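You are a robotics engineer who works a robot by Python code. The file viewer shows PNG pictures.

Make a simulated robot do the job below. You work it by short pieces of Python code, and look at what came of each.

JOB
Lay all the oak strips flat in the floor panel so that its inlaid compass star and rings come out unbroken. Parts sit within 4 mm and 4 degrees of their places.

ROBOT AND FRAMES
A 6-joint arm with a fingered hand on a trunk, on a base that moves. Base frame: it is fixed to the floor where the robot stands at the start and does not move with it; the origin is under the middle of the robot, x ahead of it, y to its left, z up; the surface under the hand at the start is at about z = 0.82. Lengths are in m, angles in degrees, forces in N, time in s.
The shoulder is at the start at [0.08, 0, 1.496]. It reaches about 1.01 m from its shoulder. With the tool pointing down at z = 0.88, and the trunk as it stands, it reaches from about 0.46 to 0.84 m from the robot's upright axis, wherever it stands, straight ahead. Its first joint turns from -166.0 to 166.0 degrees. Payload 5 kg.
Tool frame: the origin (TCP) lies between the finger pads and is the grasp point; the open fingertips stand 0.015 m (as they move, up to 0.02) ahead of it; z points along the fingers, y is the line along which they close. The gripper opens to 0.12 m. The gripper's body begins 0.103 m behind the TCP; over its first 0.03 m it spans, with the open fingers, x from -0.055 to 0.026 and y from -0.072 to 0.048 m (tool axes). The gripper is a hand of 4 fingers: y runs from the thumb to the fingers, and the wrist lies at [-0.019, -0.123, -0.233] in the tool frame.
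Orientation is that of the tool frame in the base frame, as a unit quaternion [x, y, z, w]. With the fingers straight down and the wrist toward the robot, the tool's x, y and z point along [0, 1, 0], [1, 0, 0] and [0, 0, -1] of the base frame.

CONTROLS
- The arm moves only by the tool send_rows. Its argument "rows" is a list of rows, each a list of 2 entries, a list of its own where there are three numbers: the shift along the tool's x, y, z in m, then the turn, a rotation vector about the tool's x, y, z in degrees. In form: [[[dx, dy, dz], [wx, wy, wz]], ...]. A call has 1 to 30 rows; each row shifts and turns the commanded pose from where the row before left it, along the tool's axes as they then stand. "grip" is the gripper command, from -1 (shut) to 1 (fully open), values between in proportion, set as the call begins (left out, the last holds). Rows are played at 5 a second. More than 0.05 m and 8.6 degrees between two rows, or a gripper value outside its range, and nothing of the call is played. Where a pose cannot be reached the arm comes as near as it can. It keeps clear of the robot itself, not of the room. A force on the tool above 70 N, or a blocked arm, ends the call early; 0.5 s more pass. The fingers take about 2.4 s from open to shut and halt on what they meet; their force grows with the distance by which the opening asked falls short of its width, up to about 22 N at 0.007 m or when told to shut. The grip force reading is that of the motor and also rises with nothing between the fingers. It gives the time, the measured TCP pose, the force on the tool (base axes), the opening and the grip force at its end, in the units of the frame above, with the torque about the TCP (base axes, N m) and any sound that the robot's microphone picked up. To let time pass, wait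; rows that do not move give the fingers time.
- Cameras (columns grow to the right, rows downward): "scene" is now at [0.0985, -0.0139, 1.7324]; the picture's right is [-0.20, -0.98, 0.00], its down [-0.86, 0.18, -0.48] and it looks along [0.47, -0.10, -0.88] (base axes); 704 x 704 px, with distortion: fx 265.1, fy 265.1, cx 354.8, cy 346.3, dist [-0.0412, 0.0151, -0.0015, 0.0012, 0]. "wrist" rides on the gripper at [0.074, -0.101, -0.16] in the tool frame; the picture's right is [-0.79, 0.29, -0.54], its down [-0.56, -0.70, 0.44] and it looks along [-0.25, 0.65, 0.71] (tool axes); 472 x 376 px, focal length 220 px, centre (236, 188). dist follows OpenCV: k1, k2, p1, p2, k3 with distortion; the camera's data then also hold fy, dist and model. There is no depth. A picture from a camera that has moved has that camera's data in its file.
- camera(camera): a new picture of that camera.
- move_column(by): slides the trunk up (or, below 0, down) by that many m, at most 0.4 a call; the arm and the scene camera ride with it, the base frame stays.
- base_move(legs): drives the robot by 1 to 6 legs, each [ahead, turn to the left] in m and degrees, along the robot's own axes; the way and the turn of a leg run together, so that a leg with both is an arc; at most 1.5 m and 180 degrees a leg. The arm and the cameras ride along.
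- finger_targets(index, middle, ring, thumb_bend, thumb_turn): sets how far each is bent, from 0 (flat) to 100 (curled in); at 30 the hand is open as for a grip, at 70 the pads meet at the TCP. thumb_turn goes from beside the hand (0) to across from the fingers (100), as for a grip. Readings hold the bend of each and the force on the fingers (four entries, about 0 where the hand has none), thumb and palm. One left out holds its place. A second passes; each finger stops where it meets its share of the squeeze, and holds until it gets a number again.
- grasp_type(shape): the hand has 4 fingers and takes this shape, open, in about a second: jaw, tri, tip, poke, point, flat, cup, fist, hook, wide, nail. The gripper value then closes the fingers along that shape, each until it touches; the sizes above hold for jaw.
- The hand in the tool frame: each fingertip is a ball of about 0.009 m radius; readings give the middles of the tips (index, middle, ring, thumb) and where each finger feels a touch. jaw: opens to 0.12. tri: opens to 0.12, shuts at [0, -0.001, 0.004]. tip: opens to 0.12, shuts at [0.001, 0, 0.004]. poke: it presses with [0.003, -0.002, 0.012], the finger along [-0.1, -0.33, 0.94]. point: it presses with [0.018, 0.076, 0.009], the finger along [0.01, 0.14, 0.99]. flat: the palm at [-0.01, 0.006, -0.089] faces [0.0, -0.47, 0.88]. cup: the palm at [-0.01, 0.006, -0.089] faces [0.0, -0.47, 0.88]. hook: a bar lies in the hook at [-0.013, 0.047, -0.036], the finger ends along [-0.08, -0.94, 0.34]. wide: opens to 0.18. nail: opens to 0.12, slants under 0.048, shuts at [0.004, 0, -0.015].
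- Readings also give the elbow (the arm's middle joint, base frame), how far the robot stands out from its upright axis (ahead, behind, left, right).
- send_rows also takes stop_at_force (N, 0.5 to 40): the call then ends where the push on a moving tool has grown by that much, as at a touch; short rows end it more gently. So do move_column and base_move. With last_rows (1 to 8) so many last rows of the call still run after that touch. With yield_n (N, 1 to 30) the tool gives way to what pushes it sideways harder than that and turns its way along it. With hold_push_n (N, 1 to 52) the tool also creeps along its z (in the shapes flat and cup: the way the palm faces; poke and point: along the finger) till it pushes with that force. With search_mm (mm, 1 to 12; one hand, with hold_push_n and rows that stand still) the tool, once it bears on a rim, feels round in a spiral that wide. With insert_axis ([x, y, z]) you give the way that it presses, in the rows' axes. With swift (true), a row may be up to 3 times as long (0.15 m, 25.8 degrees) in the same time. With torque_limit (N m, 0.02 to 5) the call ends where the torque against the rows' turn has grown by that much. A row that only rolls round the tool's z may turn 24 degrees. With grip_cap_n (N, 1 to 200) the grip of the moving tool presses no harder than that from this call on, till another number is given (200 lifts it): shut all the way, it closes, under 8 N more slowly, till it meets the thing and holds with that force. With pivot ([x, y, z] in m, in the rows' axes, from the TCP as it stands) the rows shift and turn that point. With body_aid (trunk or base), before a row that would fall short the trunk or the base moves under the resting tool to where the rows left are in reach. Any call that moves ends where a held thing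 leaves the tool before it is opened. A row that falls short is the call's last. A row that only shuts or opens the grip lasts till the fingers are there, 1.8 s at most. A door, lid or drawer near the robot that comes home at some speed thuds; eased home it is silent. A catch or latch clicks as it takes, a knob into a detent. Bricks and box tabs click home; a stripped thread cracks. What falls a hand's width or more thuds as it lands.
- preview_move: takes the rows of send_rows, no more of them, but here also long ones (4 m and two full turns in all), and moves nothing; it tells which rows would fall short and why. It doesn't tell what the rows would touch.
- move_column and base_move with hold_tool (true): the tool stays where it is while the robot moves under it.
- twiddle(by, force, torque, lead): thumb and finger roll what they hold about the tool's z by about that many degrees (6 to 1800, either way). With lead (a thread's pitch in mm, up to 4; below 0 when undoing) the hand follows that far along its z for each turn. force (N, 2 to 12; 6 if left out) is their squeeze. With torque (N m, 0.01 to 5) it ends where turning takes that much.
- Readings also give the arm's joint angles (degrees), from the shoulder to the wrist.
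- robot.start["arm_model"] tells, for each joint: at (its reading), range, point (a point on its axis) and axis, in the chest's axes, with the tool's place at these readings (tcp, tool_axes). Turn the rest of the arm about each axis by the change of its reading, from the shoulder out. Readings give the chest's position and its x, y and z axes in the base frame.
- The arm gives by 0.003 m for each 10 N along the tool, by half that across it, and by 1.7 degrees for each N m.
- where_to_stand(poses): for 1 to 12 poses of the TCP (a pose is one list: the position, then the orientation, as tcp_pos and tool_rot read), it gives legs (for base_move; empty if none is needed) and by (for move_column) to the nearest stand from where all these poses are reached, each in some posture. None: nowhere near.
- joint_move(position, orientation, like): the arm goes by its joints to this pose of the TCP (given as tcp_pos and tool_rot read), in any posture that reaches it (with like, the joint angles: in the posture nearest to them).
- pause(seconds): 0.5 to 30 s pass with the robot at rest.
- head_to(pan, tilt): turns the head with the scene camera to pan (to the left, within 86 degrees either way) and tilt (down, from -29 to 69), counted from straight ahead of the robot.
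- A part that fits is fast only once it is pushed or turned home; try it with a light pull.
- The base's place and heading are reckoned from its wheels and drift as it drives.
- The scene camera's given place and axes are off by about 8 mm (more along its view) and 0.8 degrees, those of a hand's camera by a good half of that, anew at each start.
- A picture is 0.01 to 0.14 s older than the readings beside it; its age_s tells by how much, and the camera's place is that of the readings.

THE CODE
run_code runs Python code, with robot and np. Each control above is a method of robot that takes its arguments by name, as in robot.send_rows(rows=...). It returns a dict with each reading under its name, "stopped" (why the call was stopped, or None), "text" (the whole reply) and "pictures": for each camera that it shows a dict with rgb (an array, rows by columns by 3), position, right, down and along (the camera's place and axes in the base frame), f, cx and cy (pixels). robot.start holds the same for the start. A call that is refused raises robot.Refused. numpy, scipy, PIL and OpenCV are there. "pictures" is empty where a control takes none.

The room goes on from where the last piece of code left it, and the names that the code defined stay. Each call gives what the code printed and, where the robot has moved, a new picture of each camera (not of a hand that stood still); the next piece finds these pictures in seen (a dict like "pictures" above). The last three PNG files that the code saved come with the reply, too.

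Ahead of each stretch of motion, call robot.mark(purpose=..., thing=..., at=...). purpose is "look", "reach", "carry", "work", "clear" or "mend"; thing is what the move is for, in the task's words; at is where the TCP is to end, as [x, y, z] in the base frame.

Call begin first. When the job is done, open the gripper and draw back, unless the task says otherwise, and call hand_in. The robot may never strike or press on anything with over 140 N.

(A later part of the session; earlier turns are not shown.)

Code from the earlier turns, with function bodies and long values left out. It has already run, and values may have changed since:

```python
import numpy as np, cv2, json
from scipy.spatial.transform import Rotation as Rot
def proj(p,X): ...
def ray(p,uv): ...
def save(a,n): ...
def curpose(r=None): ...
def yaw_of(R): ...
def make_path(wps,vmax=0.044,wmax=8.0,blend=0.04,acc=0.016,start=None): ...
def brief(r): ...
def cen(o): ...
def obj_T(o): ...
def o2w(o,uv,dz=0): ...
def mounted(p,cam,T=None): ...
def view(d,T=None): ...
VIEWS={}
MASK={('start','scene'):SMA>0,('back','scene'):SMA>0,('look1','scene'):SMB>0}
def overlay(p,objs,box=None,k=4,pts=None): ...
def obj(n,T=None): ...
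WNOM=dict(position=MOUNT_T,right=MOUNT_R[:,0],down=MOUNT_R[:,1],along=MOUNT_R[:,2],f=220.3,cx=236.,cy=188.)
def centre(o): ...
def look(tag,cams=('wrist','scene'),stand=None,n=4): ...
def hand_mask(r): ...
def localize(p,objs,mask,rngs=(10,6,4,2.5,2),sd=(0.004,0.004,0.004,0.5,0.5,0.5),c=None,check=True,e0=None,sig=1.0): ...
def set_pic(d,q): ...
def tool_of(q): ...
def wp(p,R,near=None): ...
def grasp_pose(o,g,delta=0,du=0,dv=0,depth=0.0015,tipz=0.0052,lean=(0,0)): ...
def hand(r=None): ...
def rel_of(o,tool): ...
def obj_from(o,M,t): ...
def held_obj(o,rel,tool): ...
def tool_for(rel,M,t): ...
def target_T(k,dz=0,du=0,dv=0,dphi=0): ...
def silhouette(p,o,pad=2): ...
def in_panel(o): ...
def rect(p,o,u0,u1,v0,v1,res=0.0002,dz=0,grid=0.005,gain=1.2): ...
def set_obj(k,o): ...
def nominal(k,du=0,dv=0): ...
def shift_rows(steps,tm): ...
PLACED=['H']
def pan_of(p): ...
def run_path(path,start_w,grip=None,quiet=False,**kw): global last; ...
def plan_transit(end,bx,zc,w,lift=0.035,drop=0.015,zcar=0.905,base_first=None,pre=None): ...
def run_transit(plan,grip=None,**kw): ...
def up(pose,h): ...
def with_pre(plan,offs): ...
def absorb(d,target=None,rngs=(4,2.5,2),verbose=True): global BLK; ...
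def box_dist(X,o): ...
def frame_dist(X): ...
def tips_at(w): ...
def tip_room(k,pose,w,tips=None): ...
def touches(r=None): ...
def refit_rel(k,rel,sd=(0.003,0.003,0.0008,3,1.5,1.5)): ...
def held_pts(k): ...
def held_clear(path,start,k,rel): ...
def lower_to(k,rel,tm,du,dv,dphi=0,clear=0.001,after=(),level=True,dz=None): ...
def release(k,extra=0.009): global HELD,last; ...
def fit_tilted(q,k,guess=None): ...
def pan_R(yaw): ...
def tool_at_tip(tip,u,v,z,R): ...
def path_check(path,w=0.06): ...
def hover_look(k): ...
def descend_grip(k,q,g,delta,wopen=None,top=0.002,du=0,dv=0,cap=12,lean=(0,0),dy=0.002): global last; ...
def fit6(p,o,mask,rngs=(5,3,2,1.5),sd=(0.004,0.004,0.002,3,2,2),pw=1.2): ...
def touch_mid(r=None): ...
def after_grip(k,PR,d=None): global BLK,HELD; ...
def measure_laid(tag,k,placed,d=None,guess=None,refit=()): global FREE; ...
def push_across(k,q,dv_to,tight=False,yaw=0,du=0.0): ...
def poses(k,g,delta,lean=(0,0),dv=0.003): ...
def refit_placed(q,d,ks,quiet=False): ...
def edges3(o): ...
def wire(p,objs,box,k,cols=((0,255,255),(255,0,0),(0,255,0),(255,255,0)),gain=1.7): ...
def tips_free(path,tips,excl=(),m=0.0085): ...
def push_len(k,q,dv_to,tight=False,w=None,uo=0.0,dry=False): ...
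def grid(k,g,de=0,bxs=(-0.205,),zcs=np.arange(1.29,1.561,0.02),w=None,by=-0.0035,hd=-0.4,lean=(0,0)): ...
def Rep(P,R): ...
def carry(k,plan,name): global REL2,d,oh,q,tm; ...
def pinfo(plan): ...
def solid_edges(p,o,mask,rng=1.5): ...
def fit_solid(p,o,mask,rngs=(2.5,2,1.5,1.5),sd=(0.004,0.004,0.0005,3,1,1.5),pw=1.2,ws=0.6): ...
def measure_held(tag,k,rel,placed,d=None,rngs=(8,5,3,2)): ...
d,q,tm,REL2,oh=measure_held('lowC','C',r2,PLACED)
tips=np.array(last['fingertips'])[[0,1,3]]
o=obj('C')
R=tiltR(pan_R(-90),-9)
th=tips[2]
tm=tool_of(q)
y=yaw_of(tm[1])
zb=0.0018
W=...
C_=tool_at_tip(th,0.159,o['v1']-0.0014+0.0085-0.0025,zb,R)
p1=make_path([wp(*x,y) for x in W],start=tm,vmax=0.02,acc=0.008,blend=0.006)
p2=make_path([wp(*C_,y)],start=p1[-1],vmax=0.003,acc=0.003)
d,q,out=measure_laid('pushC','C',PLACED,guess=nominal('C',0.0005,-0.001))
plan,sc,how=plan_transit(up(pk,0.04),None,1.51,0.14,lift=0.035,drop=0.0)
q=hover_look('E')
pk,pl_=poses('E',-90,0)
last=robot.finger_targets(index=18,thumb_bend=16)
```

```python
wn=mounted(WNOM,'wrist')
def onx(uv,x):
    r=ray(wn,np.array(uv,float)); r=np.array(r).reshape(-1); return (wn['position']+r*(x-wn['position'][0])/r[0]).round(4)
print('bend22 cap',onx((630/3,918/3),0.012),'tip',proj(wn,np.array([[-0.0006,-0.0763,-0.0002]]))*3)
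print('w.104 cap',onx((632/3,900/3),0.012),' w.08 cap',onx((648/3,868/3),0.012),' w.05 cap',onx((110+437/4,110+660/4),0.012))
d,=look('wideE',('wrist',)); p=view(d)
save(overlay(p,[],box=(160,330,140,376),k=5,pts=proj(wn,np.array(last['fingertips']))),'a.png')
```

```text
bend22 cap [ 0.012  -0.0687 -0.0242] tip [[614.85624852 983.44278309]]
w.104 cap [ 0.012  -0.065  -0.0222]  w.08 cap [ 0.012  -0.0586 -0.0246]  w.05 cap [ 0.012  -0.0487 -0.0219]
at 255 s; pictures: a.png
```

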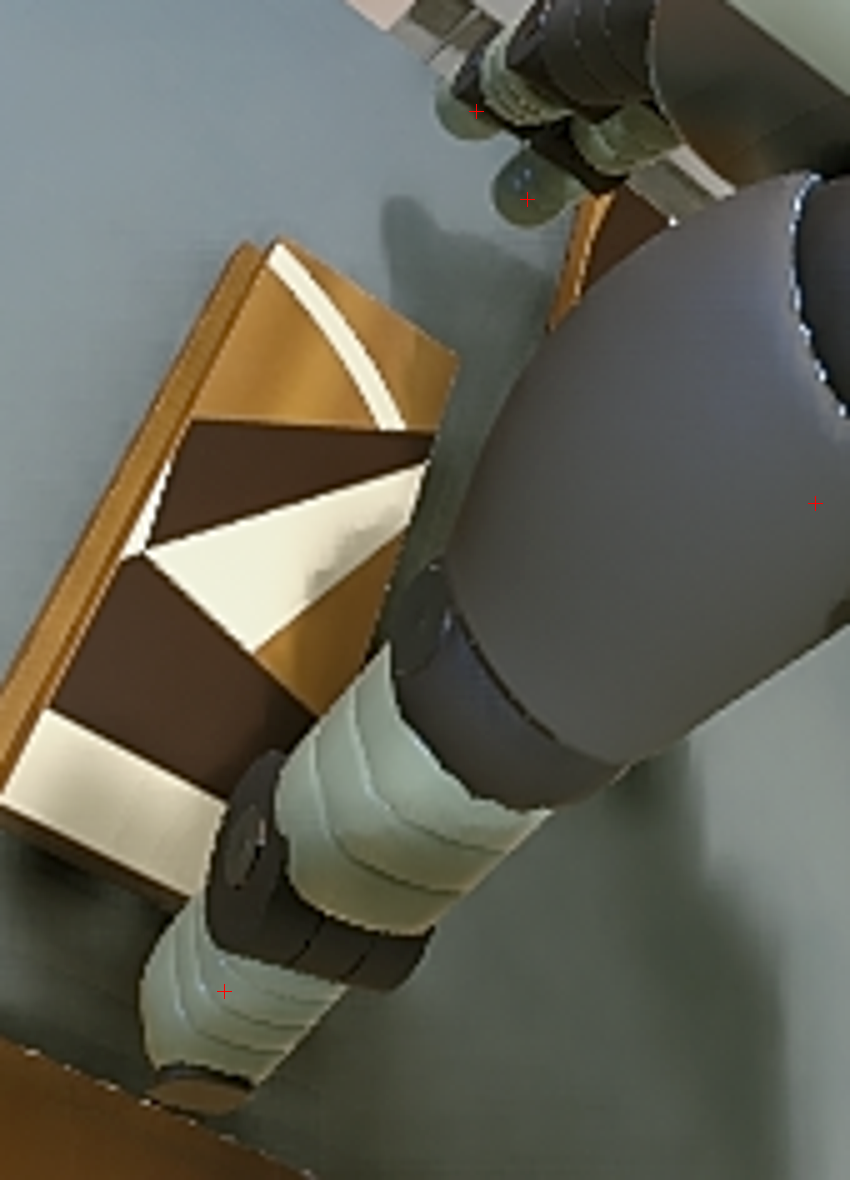

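```python
tm=tool_of(q); P,R=grasp_pose(obj('E'),-90,0,0,0.004,depth=0.0052+0.0012); P=P-R[:,1]*0.0005; h=tm[0][2]-P[2]; y=yaw_of(tm[1])
path=make_path([wp(P+[0,0,h*0.55],R,y),wp(P,R,y)],start=tm,vmax=0.005,acc=0.004,blend=0.006)
run_path(path,tm,stop_at_force=4); print(touches())
if not last['stopped']:
    last=robot.finger_targets(index=42,middle=42,thumb_bend=42); hand(); print(last['bend'],touches())
    PR=(P,R); REL=after_grip('E',PR)
```

```text
{'t': 257.3, 'stopped': None, 'tcp_pos': [0.3462, 0.3115, 0.8507], 'wrist_force': [0.3, -0.3, 0.6], 'gripper_width': 0.1569, 'grasp_force': 0.1, 'joint angles': [-26.8, 7.7, 0.0, 84.4, 33.2, -75.4, -65.8], 'robot x, y, heading': [-0.1059, -0.004, -0.5], 'chest position': [-0.105, -0.0043, 1.5093]} yaw 88.40
    ["joints allow a turn about the tool's z of: [210.0, -120.0]"]
no touch
w 0.1338 F 9.3 [4.4, 4.7, 0.0, 0.1, 9.3, 0.1] tips [[0.0078, 0.0739, 0.0007], [-0.0143, 0.0736, 0.0062], [-0.0337, -0.009, -0.0664], [0.0011, -0.074, 0.0016]] force [-0.2, 0.9, 0.7]
[28.0, 28.0, 95.0, 34.0, 97.0] touch: [[0.0093, 0.0665, 0.0009], [-0.0152, 0.0668, 0.0054], -, [0.0014, -0.0659, 0.0012]]
arm error [0.5 1.9 0.8] {'n': 217, 'inl': 203, 'rms': 0.28} | strip moved [-0.3  1.9 -0. ] -0.4 [0.  0.1] {'n': 153, 'inl': 153, 'rms': 0.24} in tool [-3.23  0.53 -0.37]
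at 259 s; pictures: scene, wrist, a.png
```

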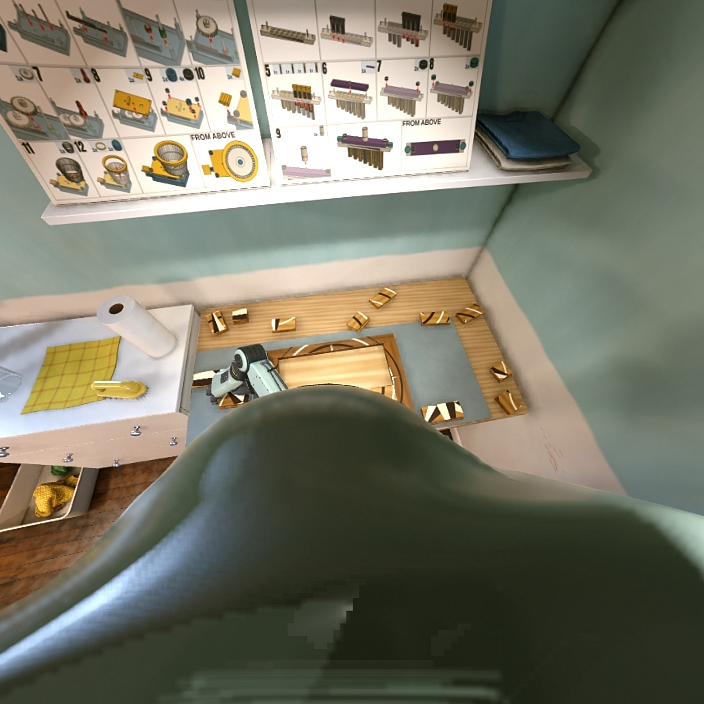

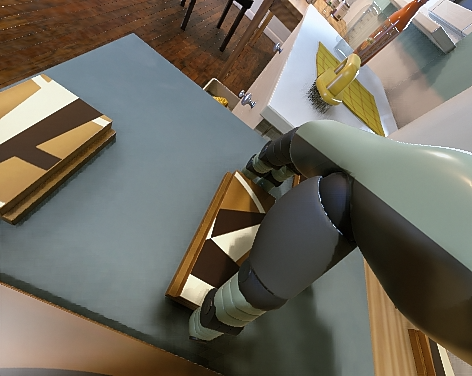

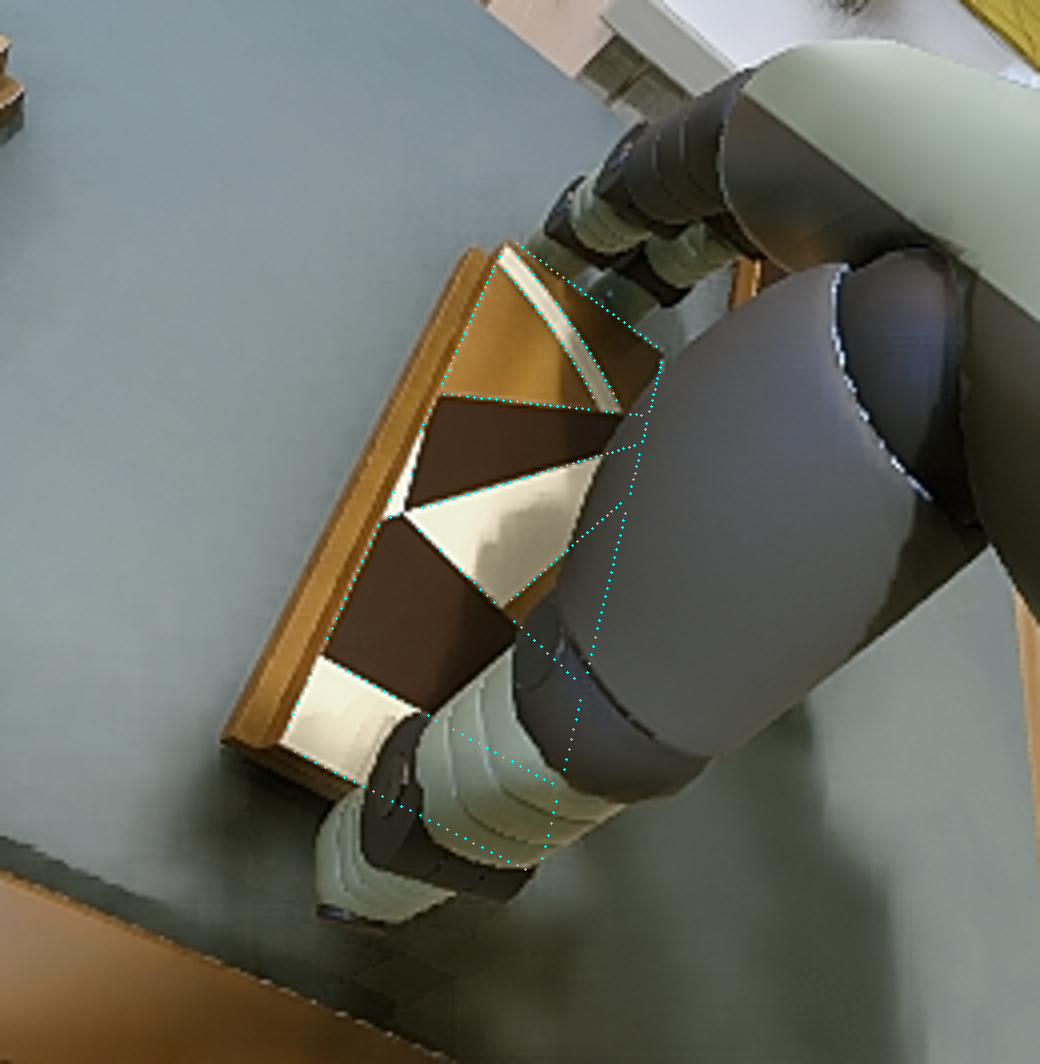

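```python
end=tool_for(REL,*target_T('E',0.028,-0.0004,0.003))
plan,sc,how=plan_transit(end,None,None,0.135,lift=0.055,drop=0.008); print(sc,how,len(plan[0][1]),held_clear(plan[0][1],plan[0][2],'E',REL))
assert sc>2
carry('E',plan,'oak strip (second row, third from left)'); hand(); print(touches())
```

```text
4.28430735688719 (0, 0, 0.75) 27 [28. 28. 29. 29. 27. 27. 26. 26. 26. 25. 25. 25. 25. 24. 24. 24. 23. 23. 23. 22. 21. 21. 20. 19. 18. 15. 10.]
{'t': 264.2, 'stopped': None, 'tcp_pos': [0.2681, -0.0862, 0.8873], 'wrist_force': [-0.1, 0.9, -1.6], 'gripper_width': 0.1335, 'grasp_force': 8.7, 'joint angles': [-8.6, -14.0, 0.0, 113.2, -37.0, -103.3, 91.9], 'robot x, y, heading': [-0.1059, -0.004, -0.5], 'chest position': [-0.105, -0.0045, 1.5093]} yaw -91.26
    ['touch: [[0.0079, 0.0664, -0.0006], [-0.0155, 0.0673, 0.0065], -, [0.0014, -0.0661, 0.002]]', "joints allow a turn about the tool's z of: [20.0, 0.0]"]
hovE cam [-3.11 -0.02 -0.08  0.28  0.01 -0.28] {'n': 765, 'inl': 723, 'rms': 0.17} | held {'n': 94, 'rms': 0.53, 'ns': 76, 'srms': 1.49} sep 0.1 
   in tool [-3.71  0.31 -0.28] off place (du dv dz dphi tu tv) [ 3.79 -0.83 25.96 -0.87 -1.74  1.12]
    N [-0.45 -0.48 -0.38] -> [-0.35 -0.43 -0.1 ] {'n': 75, 'inl': 74, 'rms': 0.28}
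w 0.1335 F 8.7 [4.2, 4.7, 0.0, 0.0, 8.6, 0.0] tips [[0.0078, 0.0739, 0.0007], [-0.0143, 0.0736, 0.0062], [-0.0337, -0.009, -0.0664], [0.0011, -0.074, 0.0016]] force [-0.1, 0.9, -1.6]
touch: [[0.0079, 0.0664, -0.0006], [-0.0155, 0.0673, 0.0065], -, [0.0014, -0.0661, 0.002]]
at 264 s; pictures: scene, wrist, a.png
```

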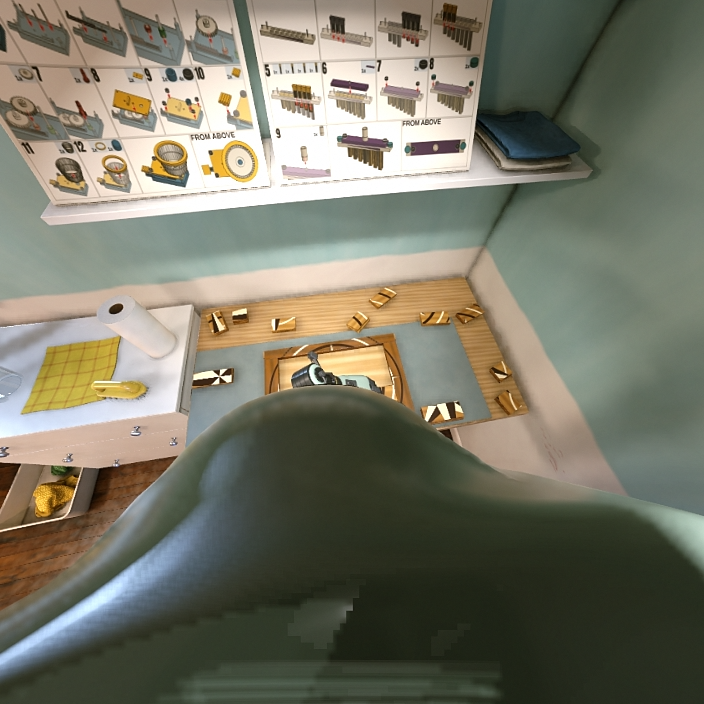

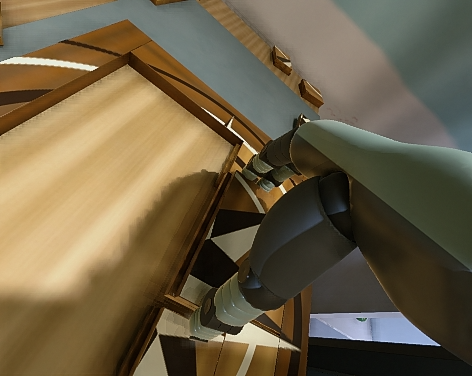

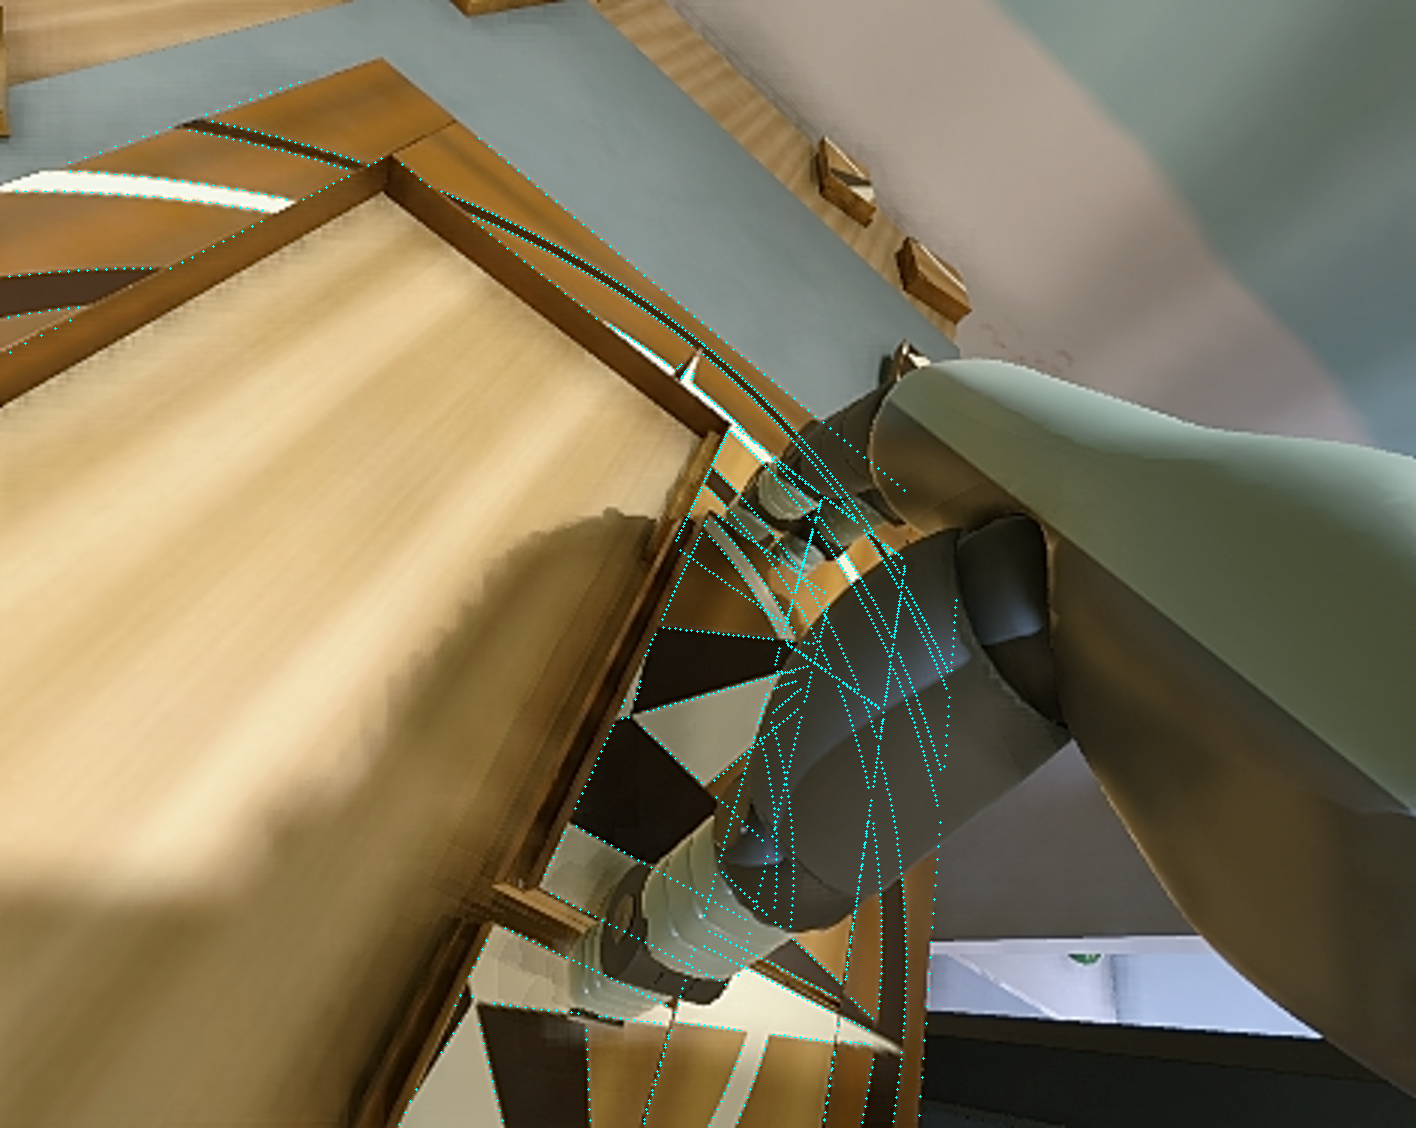

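```python
hm=hand_mask(last); res=[]
for t0 in(-10,-5,0,5,10):
    g=dict(oh); M,t=obj_T(g); c0=o2w(g,cen(g)); M2=M@Rot.from_rotvec([np.radians(t0),0,0]).as_matrix(); g=obj_from(g,M2,c0-M2[:,:2]@cen(g))
    o1,i1=fit6(q,g,hm,rngs=(5,3,2,1.5),sd=(0.004,0.004,0.002,3,6,2),pw=0.5); o2,i2=fit_solid(q,o1,hm,sd=(0.004,0.004,0.002,3,6,2),pw=0.5)
    r2=rel_of(o2,tm); print(t0,i1,i2,in_panel(o2),((r2[0][:,:2]@cen(o2)+r2[1])*1e3).round(2)); res.append((i2['rms']+i2['srms'],o2,r2))
_,o2,r2=min(res,key=lambda t:t[0])
save(wire(q,[o2,obj('F'),obj('C')],(140,280,140,340),5,gain=2),'a.png')
```

```text
-10 {'n': 93, 'inl': 92, 'rms': 0.1} {'n': 92, 'rms': 0.4, 'ns': 77, 'srms': 0.33} [ 3.93 -0.74 26.36 -0.91 -5.62  2.09] [-3.62  0.44 -0.68]
-5 {'n': 93, 'inl': 92, 'rms': 0.09} {'n': 92, 'rms': 0.4, 'ns': 77, 'srms': 0.36} [ 3.94 -0.74 26.32 -0.9  -5.59  2.06] [-3.63  0.45 -0.64]
0 {'n': 93, 'inl': 92, 'rms': 0.09} {'n': 93, 'rms': 0.4, 'ns': 77, 'srms': 0.37} [ 3.94 -0.74 26.32 -0.91 -5.59  2.06] [-3.63  0.45 -0.65]
5 {'n': 93, 'inl': 92, 'rms': 0.09} {'n': 94, 'rms': 0.43, 'ns': 77, 'srms': 0.35} [ 3.98 -0.79 26.14 -0.87 -5.58  1.88] [-3.67  0.5  -0.47]
10 {'n': 93, 'inl': 92, 'rms': 0.09} {'n': 96, 'rms': 0.36, 'ns': 77, 'srms': 0.34} [ 3.88 -0.68 26.58 -0.98 -5.56  2.27] [-3.57  0.39 -0.9 ]
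at 264 s; pictures: a.png
```

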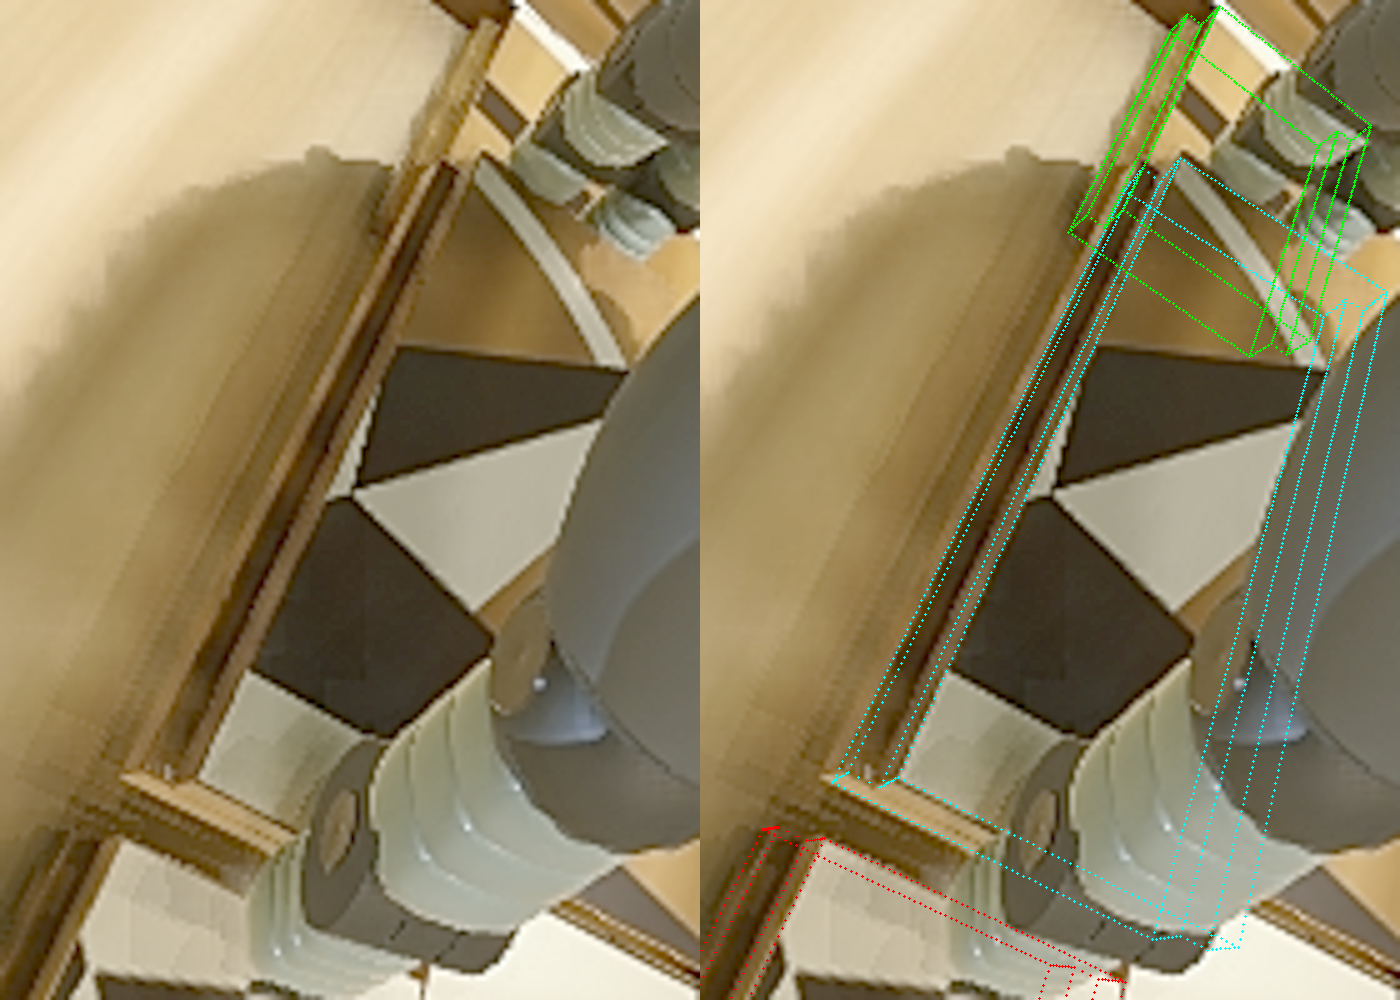

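```python
r1=rel_of(o1,tm); print(in_panel(o1),((r1[0][:,:2]@cen(o1)+r1[1])*1e3).round(2))
o3,i3=fit_solid(q,o1,hm,rngs=(1.2,1.2),sd=(0.004,0.004,0.002,3,6,2),pw=0.5); print(in_panel(o3),i3)
save(wire(q,[o1,obj('F'),obj('C')],(140,280,140,340),5,gain=2),'a.png')
```

```text
[ 4.41 -0.76 24.61 -0.62 -0.34  0.13] [-3.64  0.95  1.07]
[ 3.52 -0.08 25.99 -0.61  0.63  0.53] {'n': 95, 'rms': 0.17, 'ns': 49, 'srms': 0.3}
at 264 s; pictures: a.png
```

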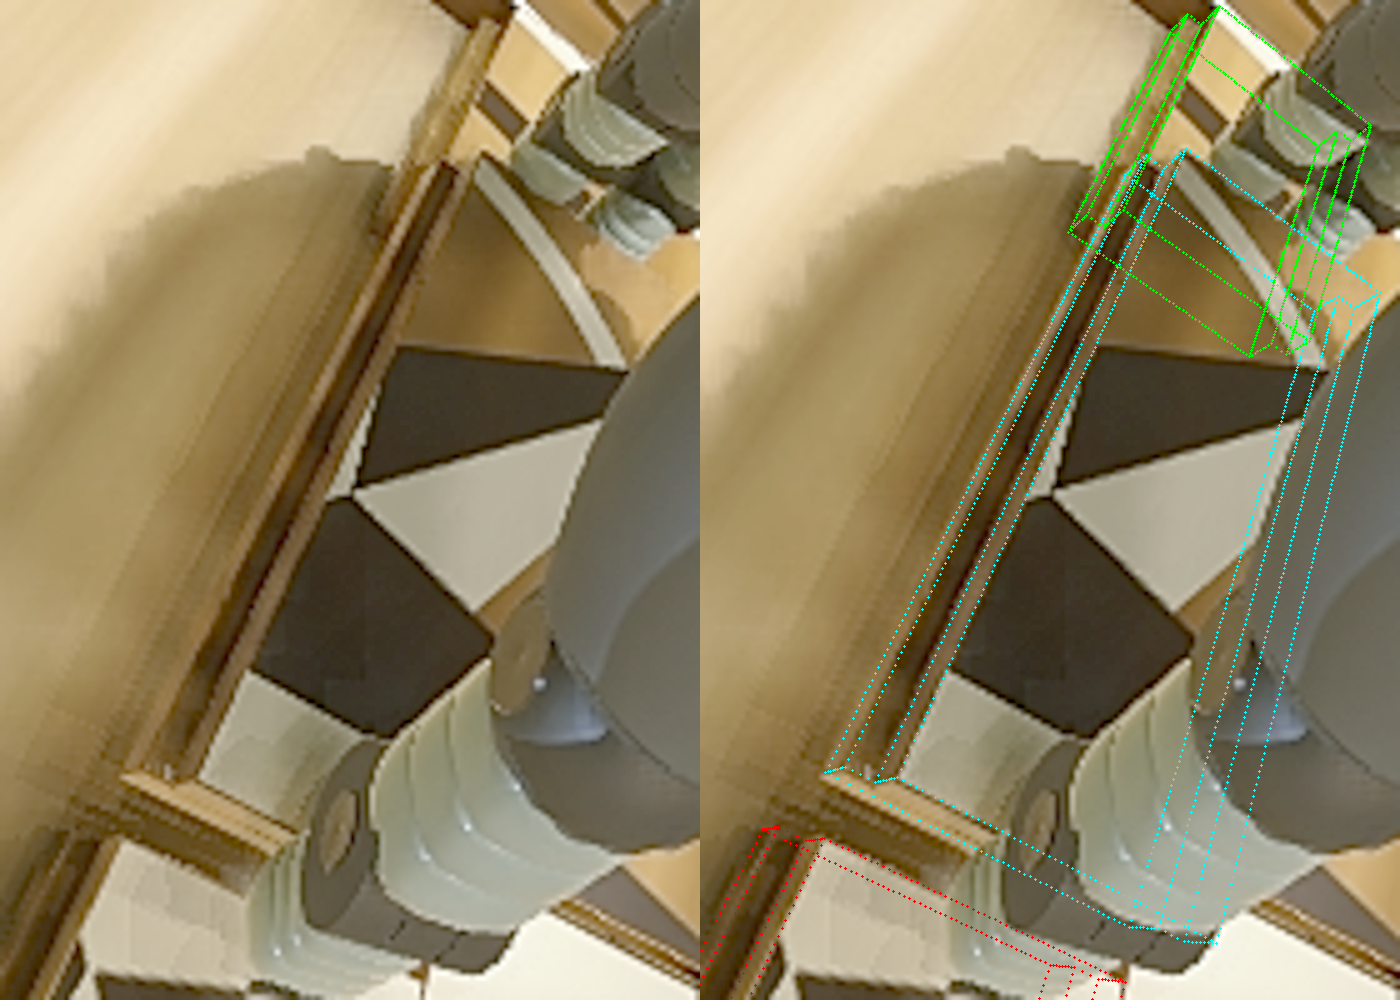

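```python
def solid_score(p,o,hm):
    SE=solid_edges(p,o,hm,1.2)
    if not SE: return 0
    M,t=obj_T(o); SX,SZ,SN=[np.array([s[i] for s in SE]) for i in range(3)]
    return float(np.exp(-(((proj(p,SX@M.T+t)-SZ)*SN).sum(1)/0.7)**2).sum())
def measure_held(tag,k,rel,placed,d=None,rngs=(8,5,3,2),pic=True):
    d=d or look(tag+str(len(VIEWS)),('wrist',))[0]; vk=(d['tag'],'wrist'); p=view(d); hm=hand_mask(d['r'])
    o0=held_obj(obj(k),rel,tool_of(p)); sd=(0.004,0.004,0.0005,3,1.0,1.5)
    cands=[fit6(p,o0,hm,sd=(0.0012,0.0012,0.0004,1,1.0,1.0),rngs=(2,1.5)),fit6(p,o0,hm,sd=sd)]
    sc=[solid_score(p,o,hm)+0.3*i['inl'] for o,i in cands]; j=int(sc[1]>sc[0]+2)
    sep=np.linalg.norm(centre(cands[0][0])-centre(cands[1][0]))*1e3
    oh,i2=cands[j]; rel2=rel_of(oh,tool_of(p))
    mk_=hm|silhouette(p,oh,3); MASK[vk]=mk_
    q,e,i1=localize(p,[obj('PAN')]+[obj(n) for n in placed],mk_,rngs=rngs,sd=(0.003,0.003,0.001,0.12,0.12,0.3)); set_pic(d,q)
    tm=tool_of(q); oh=held_obj(obj(k),rel2,tm)
    print(tag,'cam',(e*[1e3,1e3,1e3,1,1,1]).round(2),i1,'| held',i2,'sep %.1f'%sep,np.round(sc),'\n   in tool',((rel2[0][:,:2]@cen(oh)+rel2[1])*1e3).round(2),'off place (du dv dz dphi tu tv)',in_panel(oh))
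    if pic:
        nb=[obj(n) for n in placed if obj(n)['row']==oh['row'] and min(abs(obj(n)['u0']-oh['u1']),abs(obj(n)['u1']-oh['u0']))<0.004]
        save(wire(q,[oh]+nb,(130,290,140,340),4,gain=1.8),'b.png')
    return d,q,tm,rel2,oh
d,q,tm,REL2,oh=measure_held('hovE','E',REL,PLACED,d=d,pic=False)
lower_to('E',REL2,tm,-0.0004,0.0026,level=False,dz=0.0205)
d,q,tm,REL2,oh=measure_held('midE','E',REL2,PLACED); refit_placed(q,d,['F','C'])
```

```text
hovE cam [ 0.05 -0.08 -0.03  0.    0.01  0.01] {'n': 763, 'inl': 724, 'rms': 0.18} | held {'n': 92, 'inl': 91, 'rms': 0.12} sep 0.0 [61. 58.] 
   in tool [-3.12  0.14 -0.3 ] off place (du dv dz dphi tu tv) [ 3.7  -0.2  25.96 -0.6  -0.36  0.68]
{'t': 265.4, 'stopped': None, 'tcp_pos': [0.2724, -0.0802, 0.8825], 'wrist_force': [0.5, -0.2, -1.2], 'gripper_width': 0.1335, 'grasp_force': 8.8, 'joint angles': [-9.7, -13.3, 0.0, 111.8, -37.0, -103.1, 92.7], 'robot x, y, heading': [-0.1059, -0.004, -0.5], 'chest position': [-0.105, -0.0044, 1.5093]} yaw -90.69
    ['touch: [[0.0085, 0.0662, 0.0002], [-0.0144, 0.0672, 0.0067], -, [0.0015, -0.0654, 0.0019]]', "joints allow a turn about the tool's z of: [20.0, -10.0]"]
aim dz 20.5 touch: [[0.0085, 0.0662, 0.0002], [-0.0144, 0.0672, 0.0067], -, [0.0015, -0.0654, 0.0019]] [4.2, 4.7, 0.1, 0.0, 8.6, 0.0]
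midE cam [-4.89 -0.3   0.58  0.2   0.07 -0.24] {'n': 726, 'inl': 696, 'rms': 0.2} | held {'n': 101, 'inl': 100, 'rms': 0.14} sep 0.0 [58. 58.] 
   in tool [-3.16  0.18 -0.26] off place (du dv dz dphi tu tv) [-2.45  4.7  21.49 -0.02 -0.38  0.54]
at 265 s; pictures: scene, wrist, b.png
```

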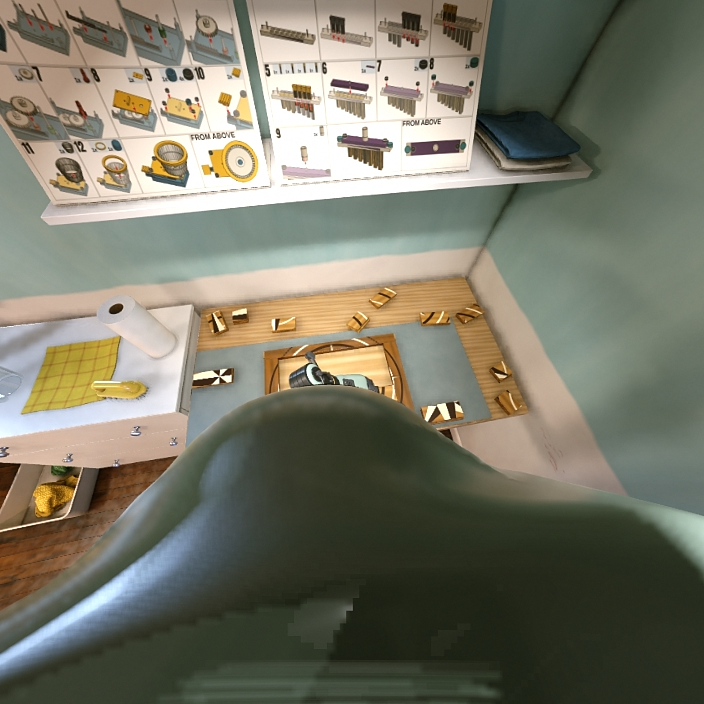

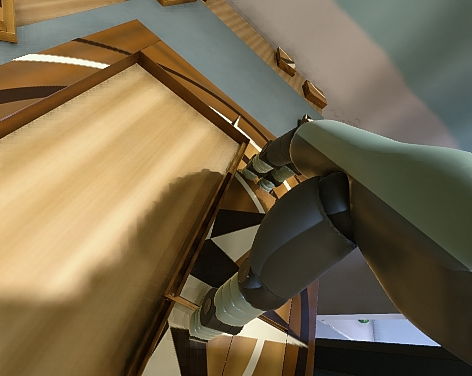

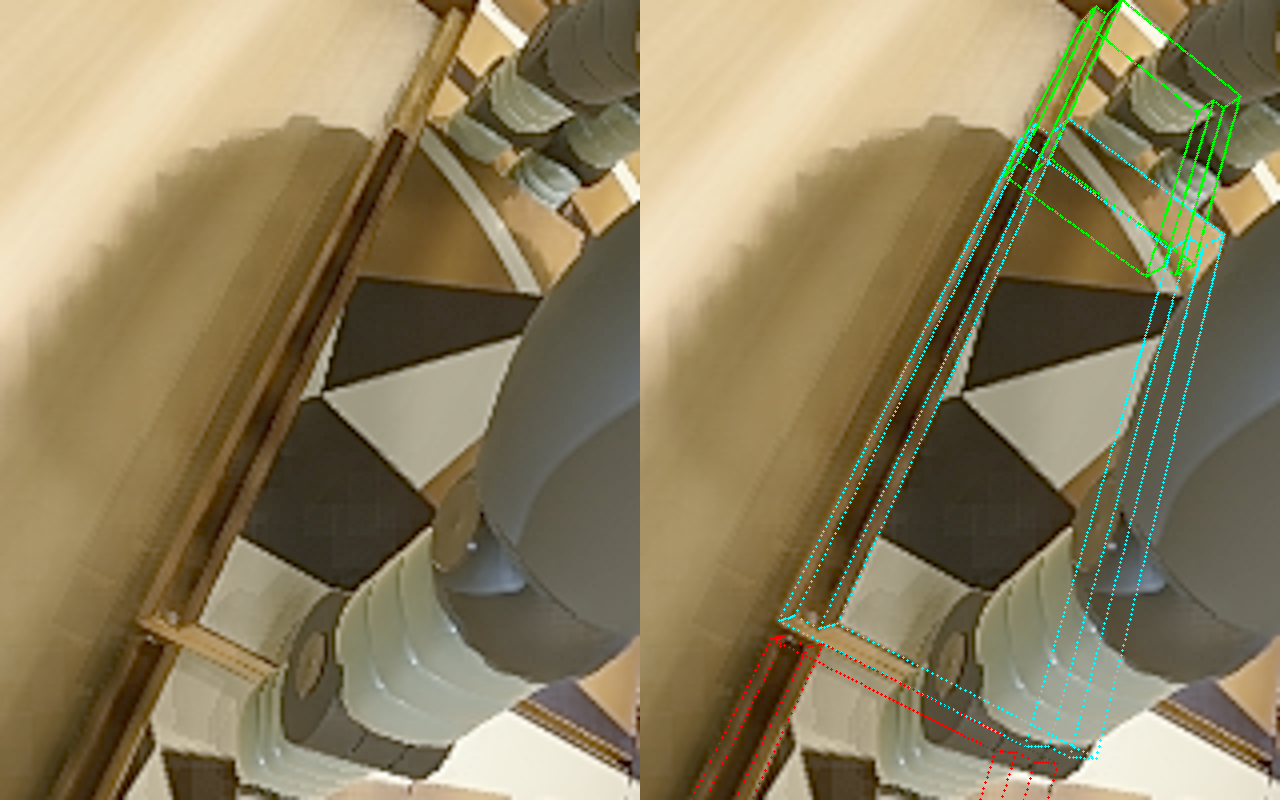

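```python
last=robot.send_rows(rows=shift_rows([(0.0015,-0.0014,-0.001),(0,0,-0.0012),(0,0,-0.001),(0,0,-0.001),(0,0,-0.0008)],tm),stop_at_force=2.5); brief(last)
d,q,tm,REL2,oh=measure_held('lowE','E',REL2,PLACED)
print((pan_of(tm[0]+tm[1]@np.array(last['fingertips'])[1])*1e3).round(1))
```

```text
{'t': 266.7, 'stopped': None, 'tcp_pos': [0.2702, -0.0821, 0.8768], 'wrist_force': [-0.6, -0.6, -1.1], 'gripper_width': 0.1335, 'grasp_force': 8.7, 'joint angles': [-9.4, -13.8, 0.0, 111.6, -36.9, -102.2, 92.9], 'robot x, y, heading': [-0.1059, -0.004, -0.5], 'chest position': [-0.105, -0.0044, 1.5093]} yaw -90.69
    ['touch: [[0.0082, 0.0663, 0.0002], [-0.0155, 0.0672, 0.0052], -, [0.0011, -0.0663, 0.0023]]', "joints allow a turn about the tool's z of: [20.0, 0.0]"]
lowE cam [-3.96 -0.51  0.13  0.16 -0.05 -0.25] {'n': 723, 'inl': 688, 'rms': 0.19} | held {'n': 118, 'inl': 117, 'rms': 0.14} sep 0.0 [70. 69.] 
   in tool [-3.18  0.19 -0.21] off place (du dv dz dphi tu tv) [-0.14  2.14 17.51  0.02 -0.39  0.54]
[124.2 -65.2  10.4]
at 267 s; pictures: scene, wrist, b.png
```

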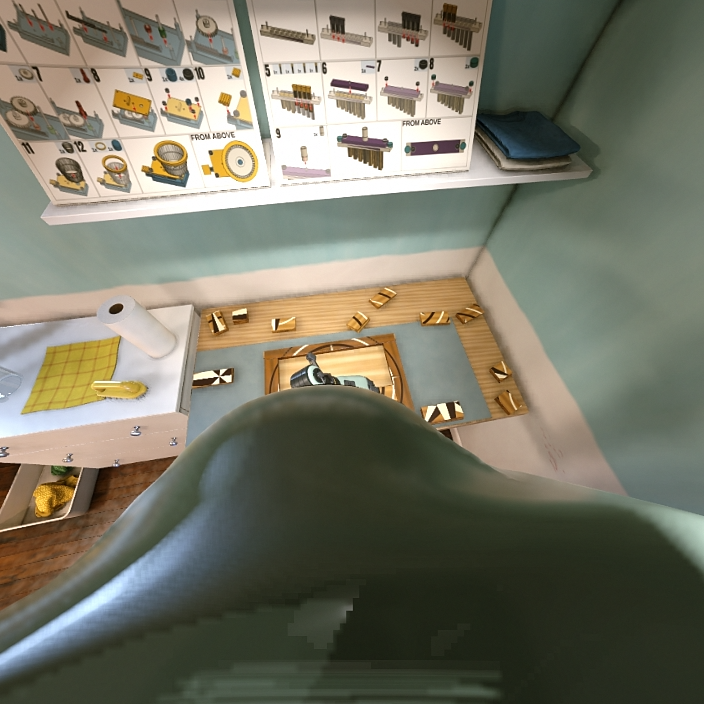

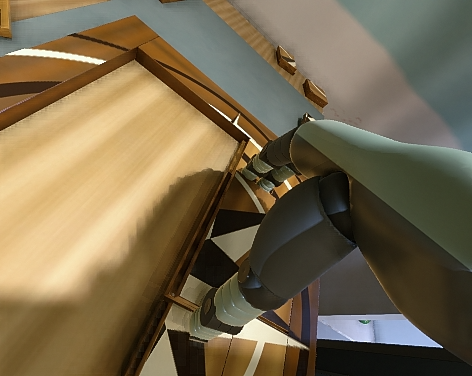

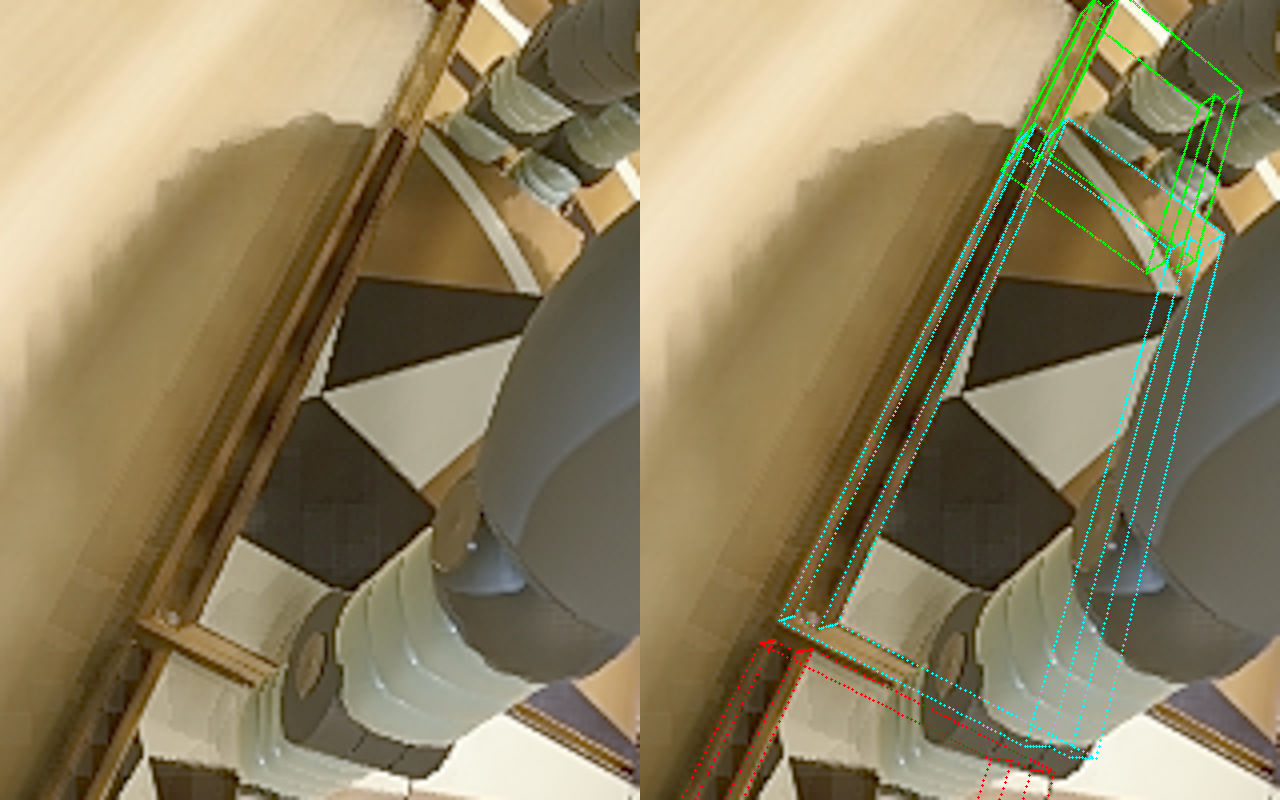

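```python
last=robot.send_rows(rows=shift_rows([(0,0.0004,-0.001),(0,0,-0.0008),(0,0,-0.0007)],tm),stop_at_force=2.5); brief(last); print(last['finger forces'])
d,q,tm,REL2,oh=measure_held('lowE','E',REL2,PLACED)
print((pan_of(tm[0]+tm[1]@np.array(last['fingertips'])[1])*1e3).round(1))
def laid(k):
    g=in_panel(oh)
    d,q,out=measure_laid('laid'+k+str(len(VIEWS)),k,PLACED,guess=nominal(k,g[0]*1e-3,g[1]*1e-3))
    set_obj(k,out[k]); PLACED.append(k)
    save(overlay(q,[obj(n) for n in PLACED+['PAN']],k=3),'a.png'); return q
g=in_panel(oh)
if g[2]<16.6 and g[1]>1.6:
    robot.mark(purpose='clear',thing='oak strip laid in the panel',at=[float(x) for x in curpose()[0]])
    last=robot.finger_targets(index=23,middle=23,thumb_bend=21); HELD=None; hand(); print(touches(),last['stopped'])
    q=laid('E')
```

```text
{'t': 268.1, 'stopped': "stopped in row 3: the force on the tool changed by as much as was asked; the commanded pose now lies on the row's line, as far along as the tool got", 'tcp_pos': [0.27, -0.0817, 0.8768], 'wrist_force': [-0.1, 0.3, 0.1], 'gripper_width': 0.1335, 'grasp_force': 9.2, 'joint angles': [-9.5, -13.7, 0.0, 111.0, -37.0, -102.0, 93.2], 'robot x, y, heading': [-0.1059, -0.004, -0.5], 'chest position': [-0.1052, -0.0043, 1.5093]} yaw -90.80
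    ['touch: [[0.0075, 0.0672, 0.0013], [-0.0141, 0.0687, 0.0078], -, [0.001, -0.0659, 0.0018]]', "joints allow a turn about the tool's z of: [20.0, 0.0]", "stopped in row 3: the force on the tool changed by as much as was asked; the commanded pose now lies on the row's line, as far along as the tool got"]
[4.2, 5.9, 0.0, 0.0, 8.4, 0.0]
lowE cam [-4.36 -0.3  -0.77  0.2   0.07 -0.11] {'n': 714, 'inl': 676, 'rms': 0.19} | held {'n': 119, 'inl': 118, 'rms': 0.14} sep 0.0 [69. 69.] 
   in tool [-3.2   0.24 -0.16] off place (du dv dz dphi tu tv) [-0.08  2.43 14.96 -0.05 -0.47  0.35]
[124.2 -65.    8.1]
w 0.1375 F 0.0 [0.0, 0.0, 0.0, 0.1, 0.0, 0.1] tips [[0.0094, 0.0736, 0.0009], [-0.014, 0.083, 0.0029], [-0.0337, -0.009, -0.0664], [-0.0013, -0.0781, -0.0016]] force [-0.1, 0.7, 0.5]
no touch None
laidE84 E flat [-0.28  2.27  0.84] {'n': 204, 'inl': 190, 'rms': 0.26} | free [-0.01  2.03 -0.62  0.76  0.23  0.09] {'n': 204, 'inl': 187, 'rms': 0.12}
   cam [-3.69 -0.72 -0.22  0.29  0.03 -0.27] {'n': 758, 'inl': 718, 'rms': 0.18}
at 269 s; pictures: scene, wrist, b.png, a.png
```

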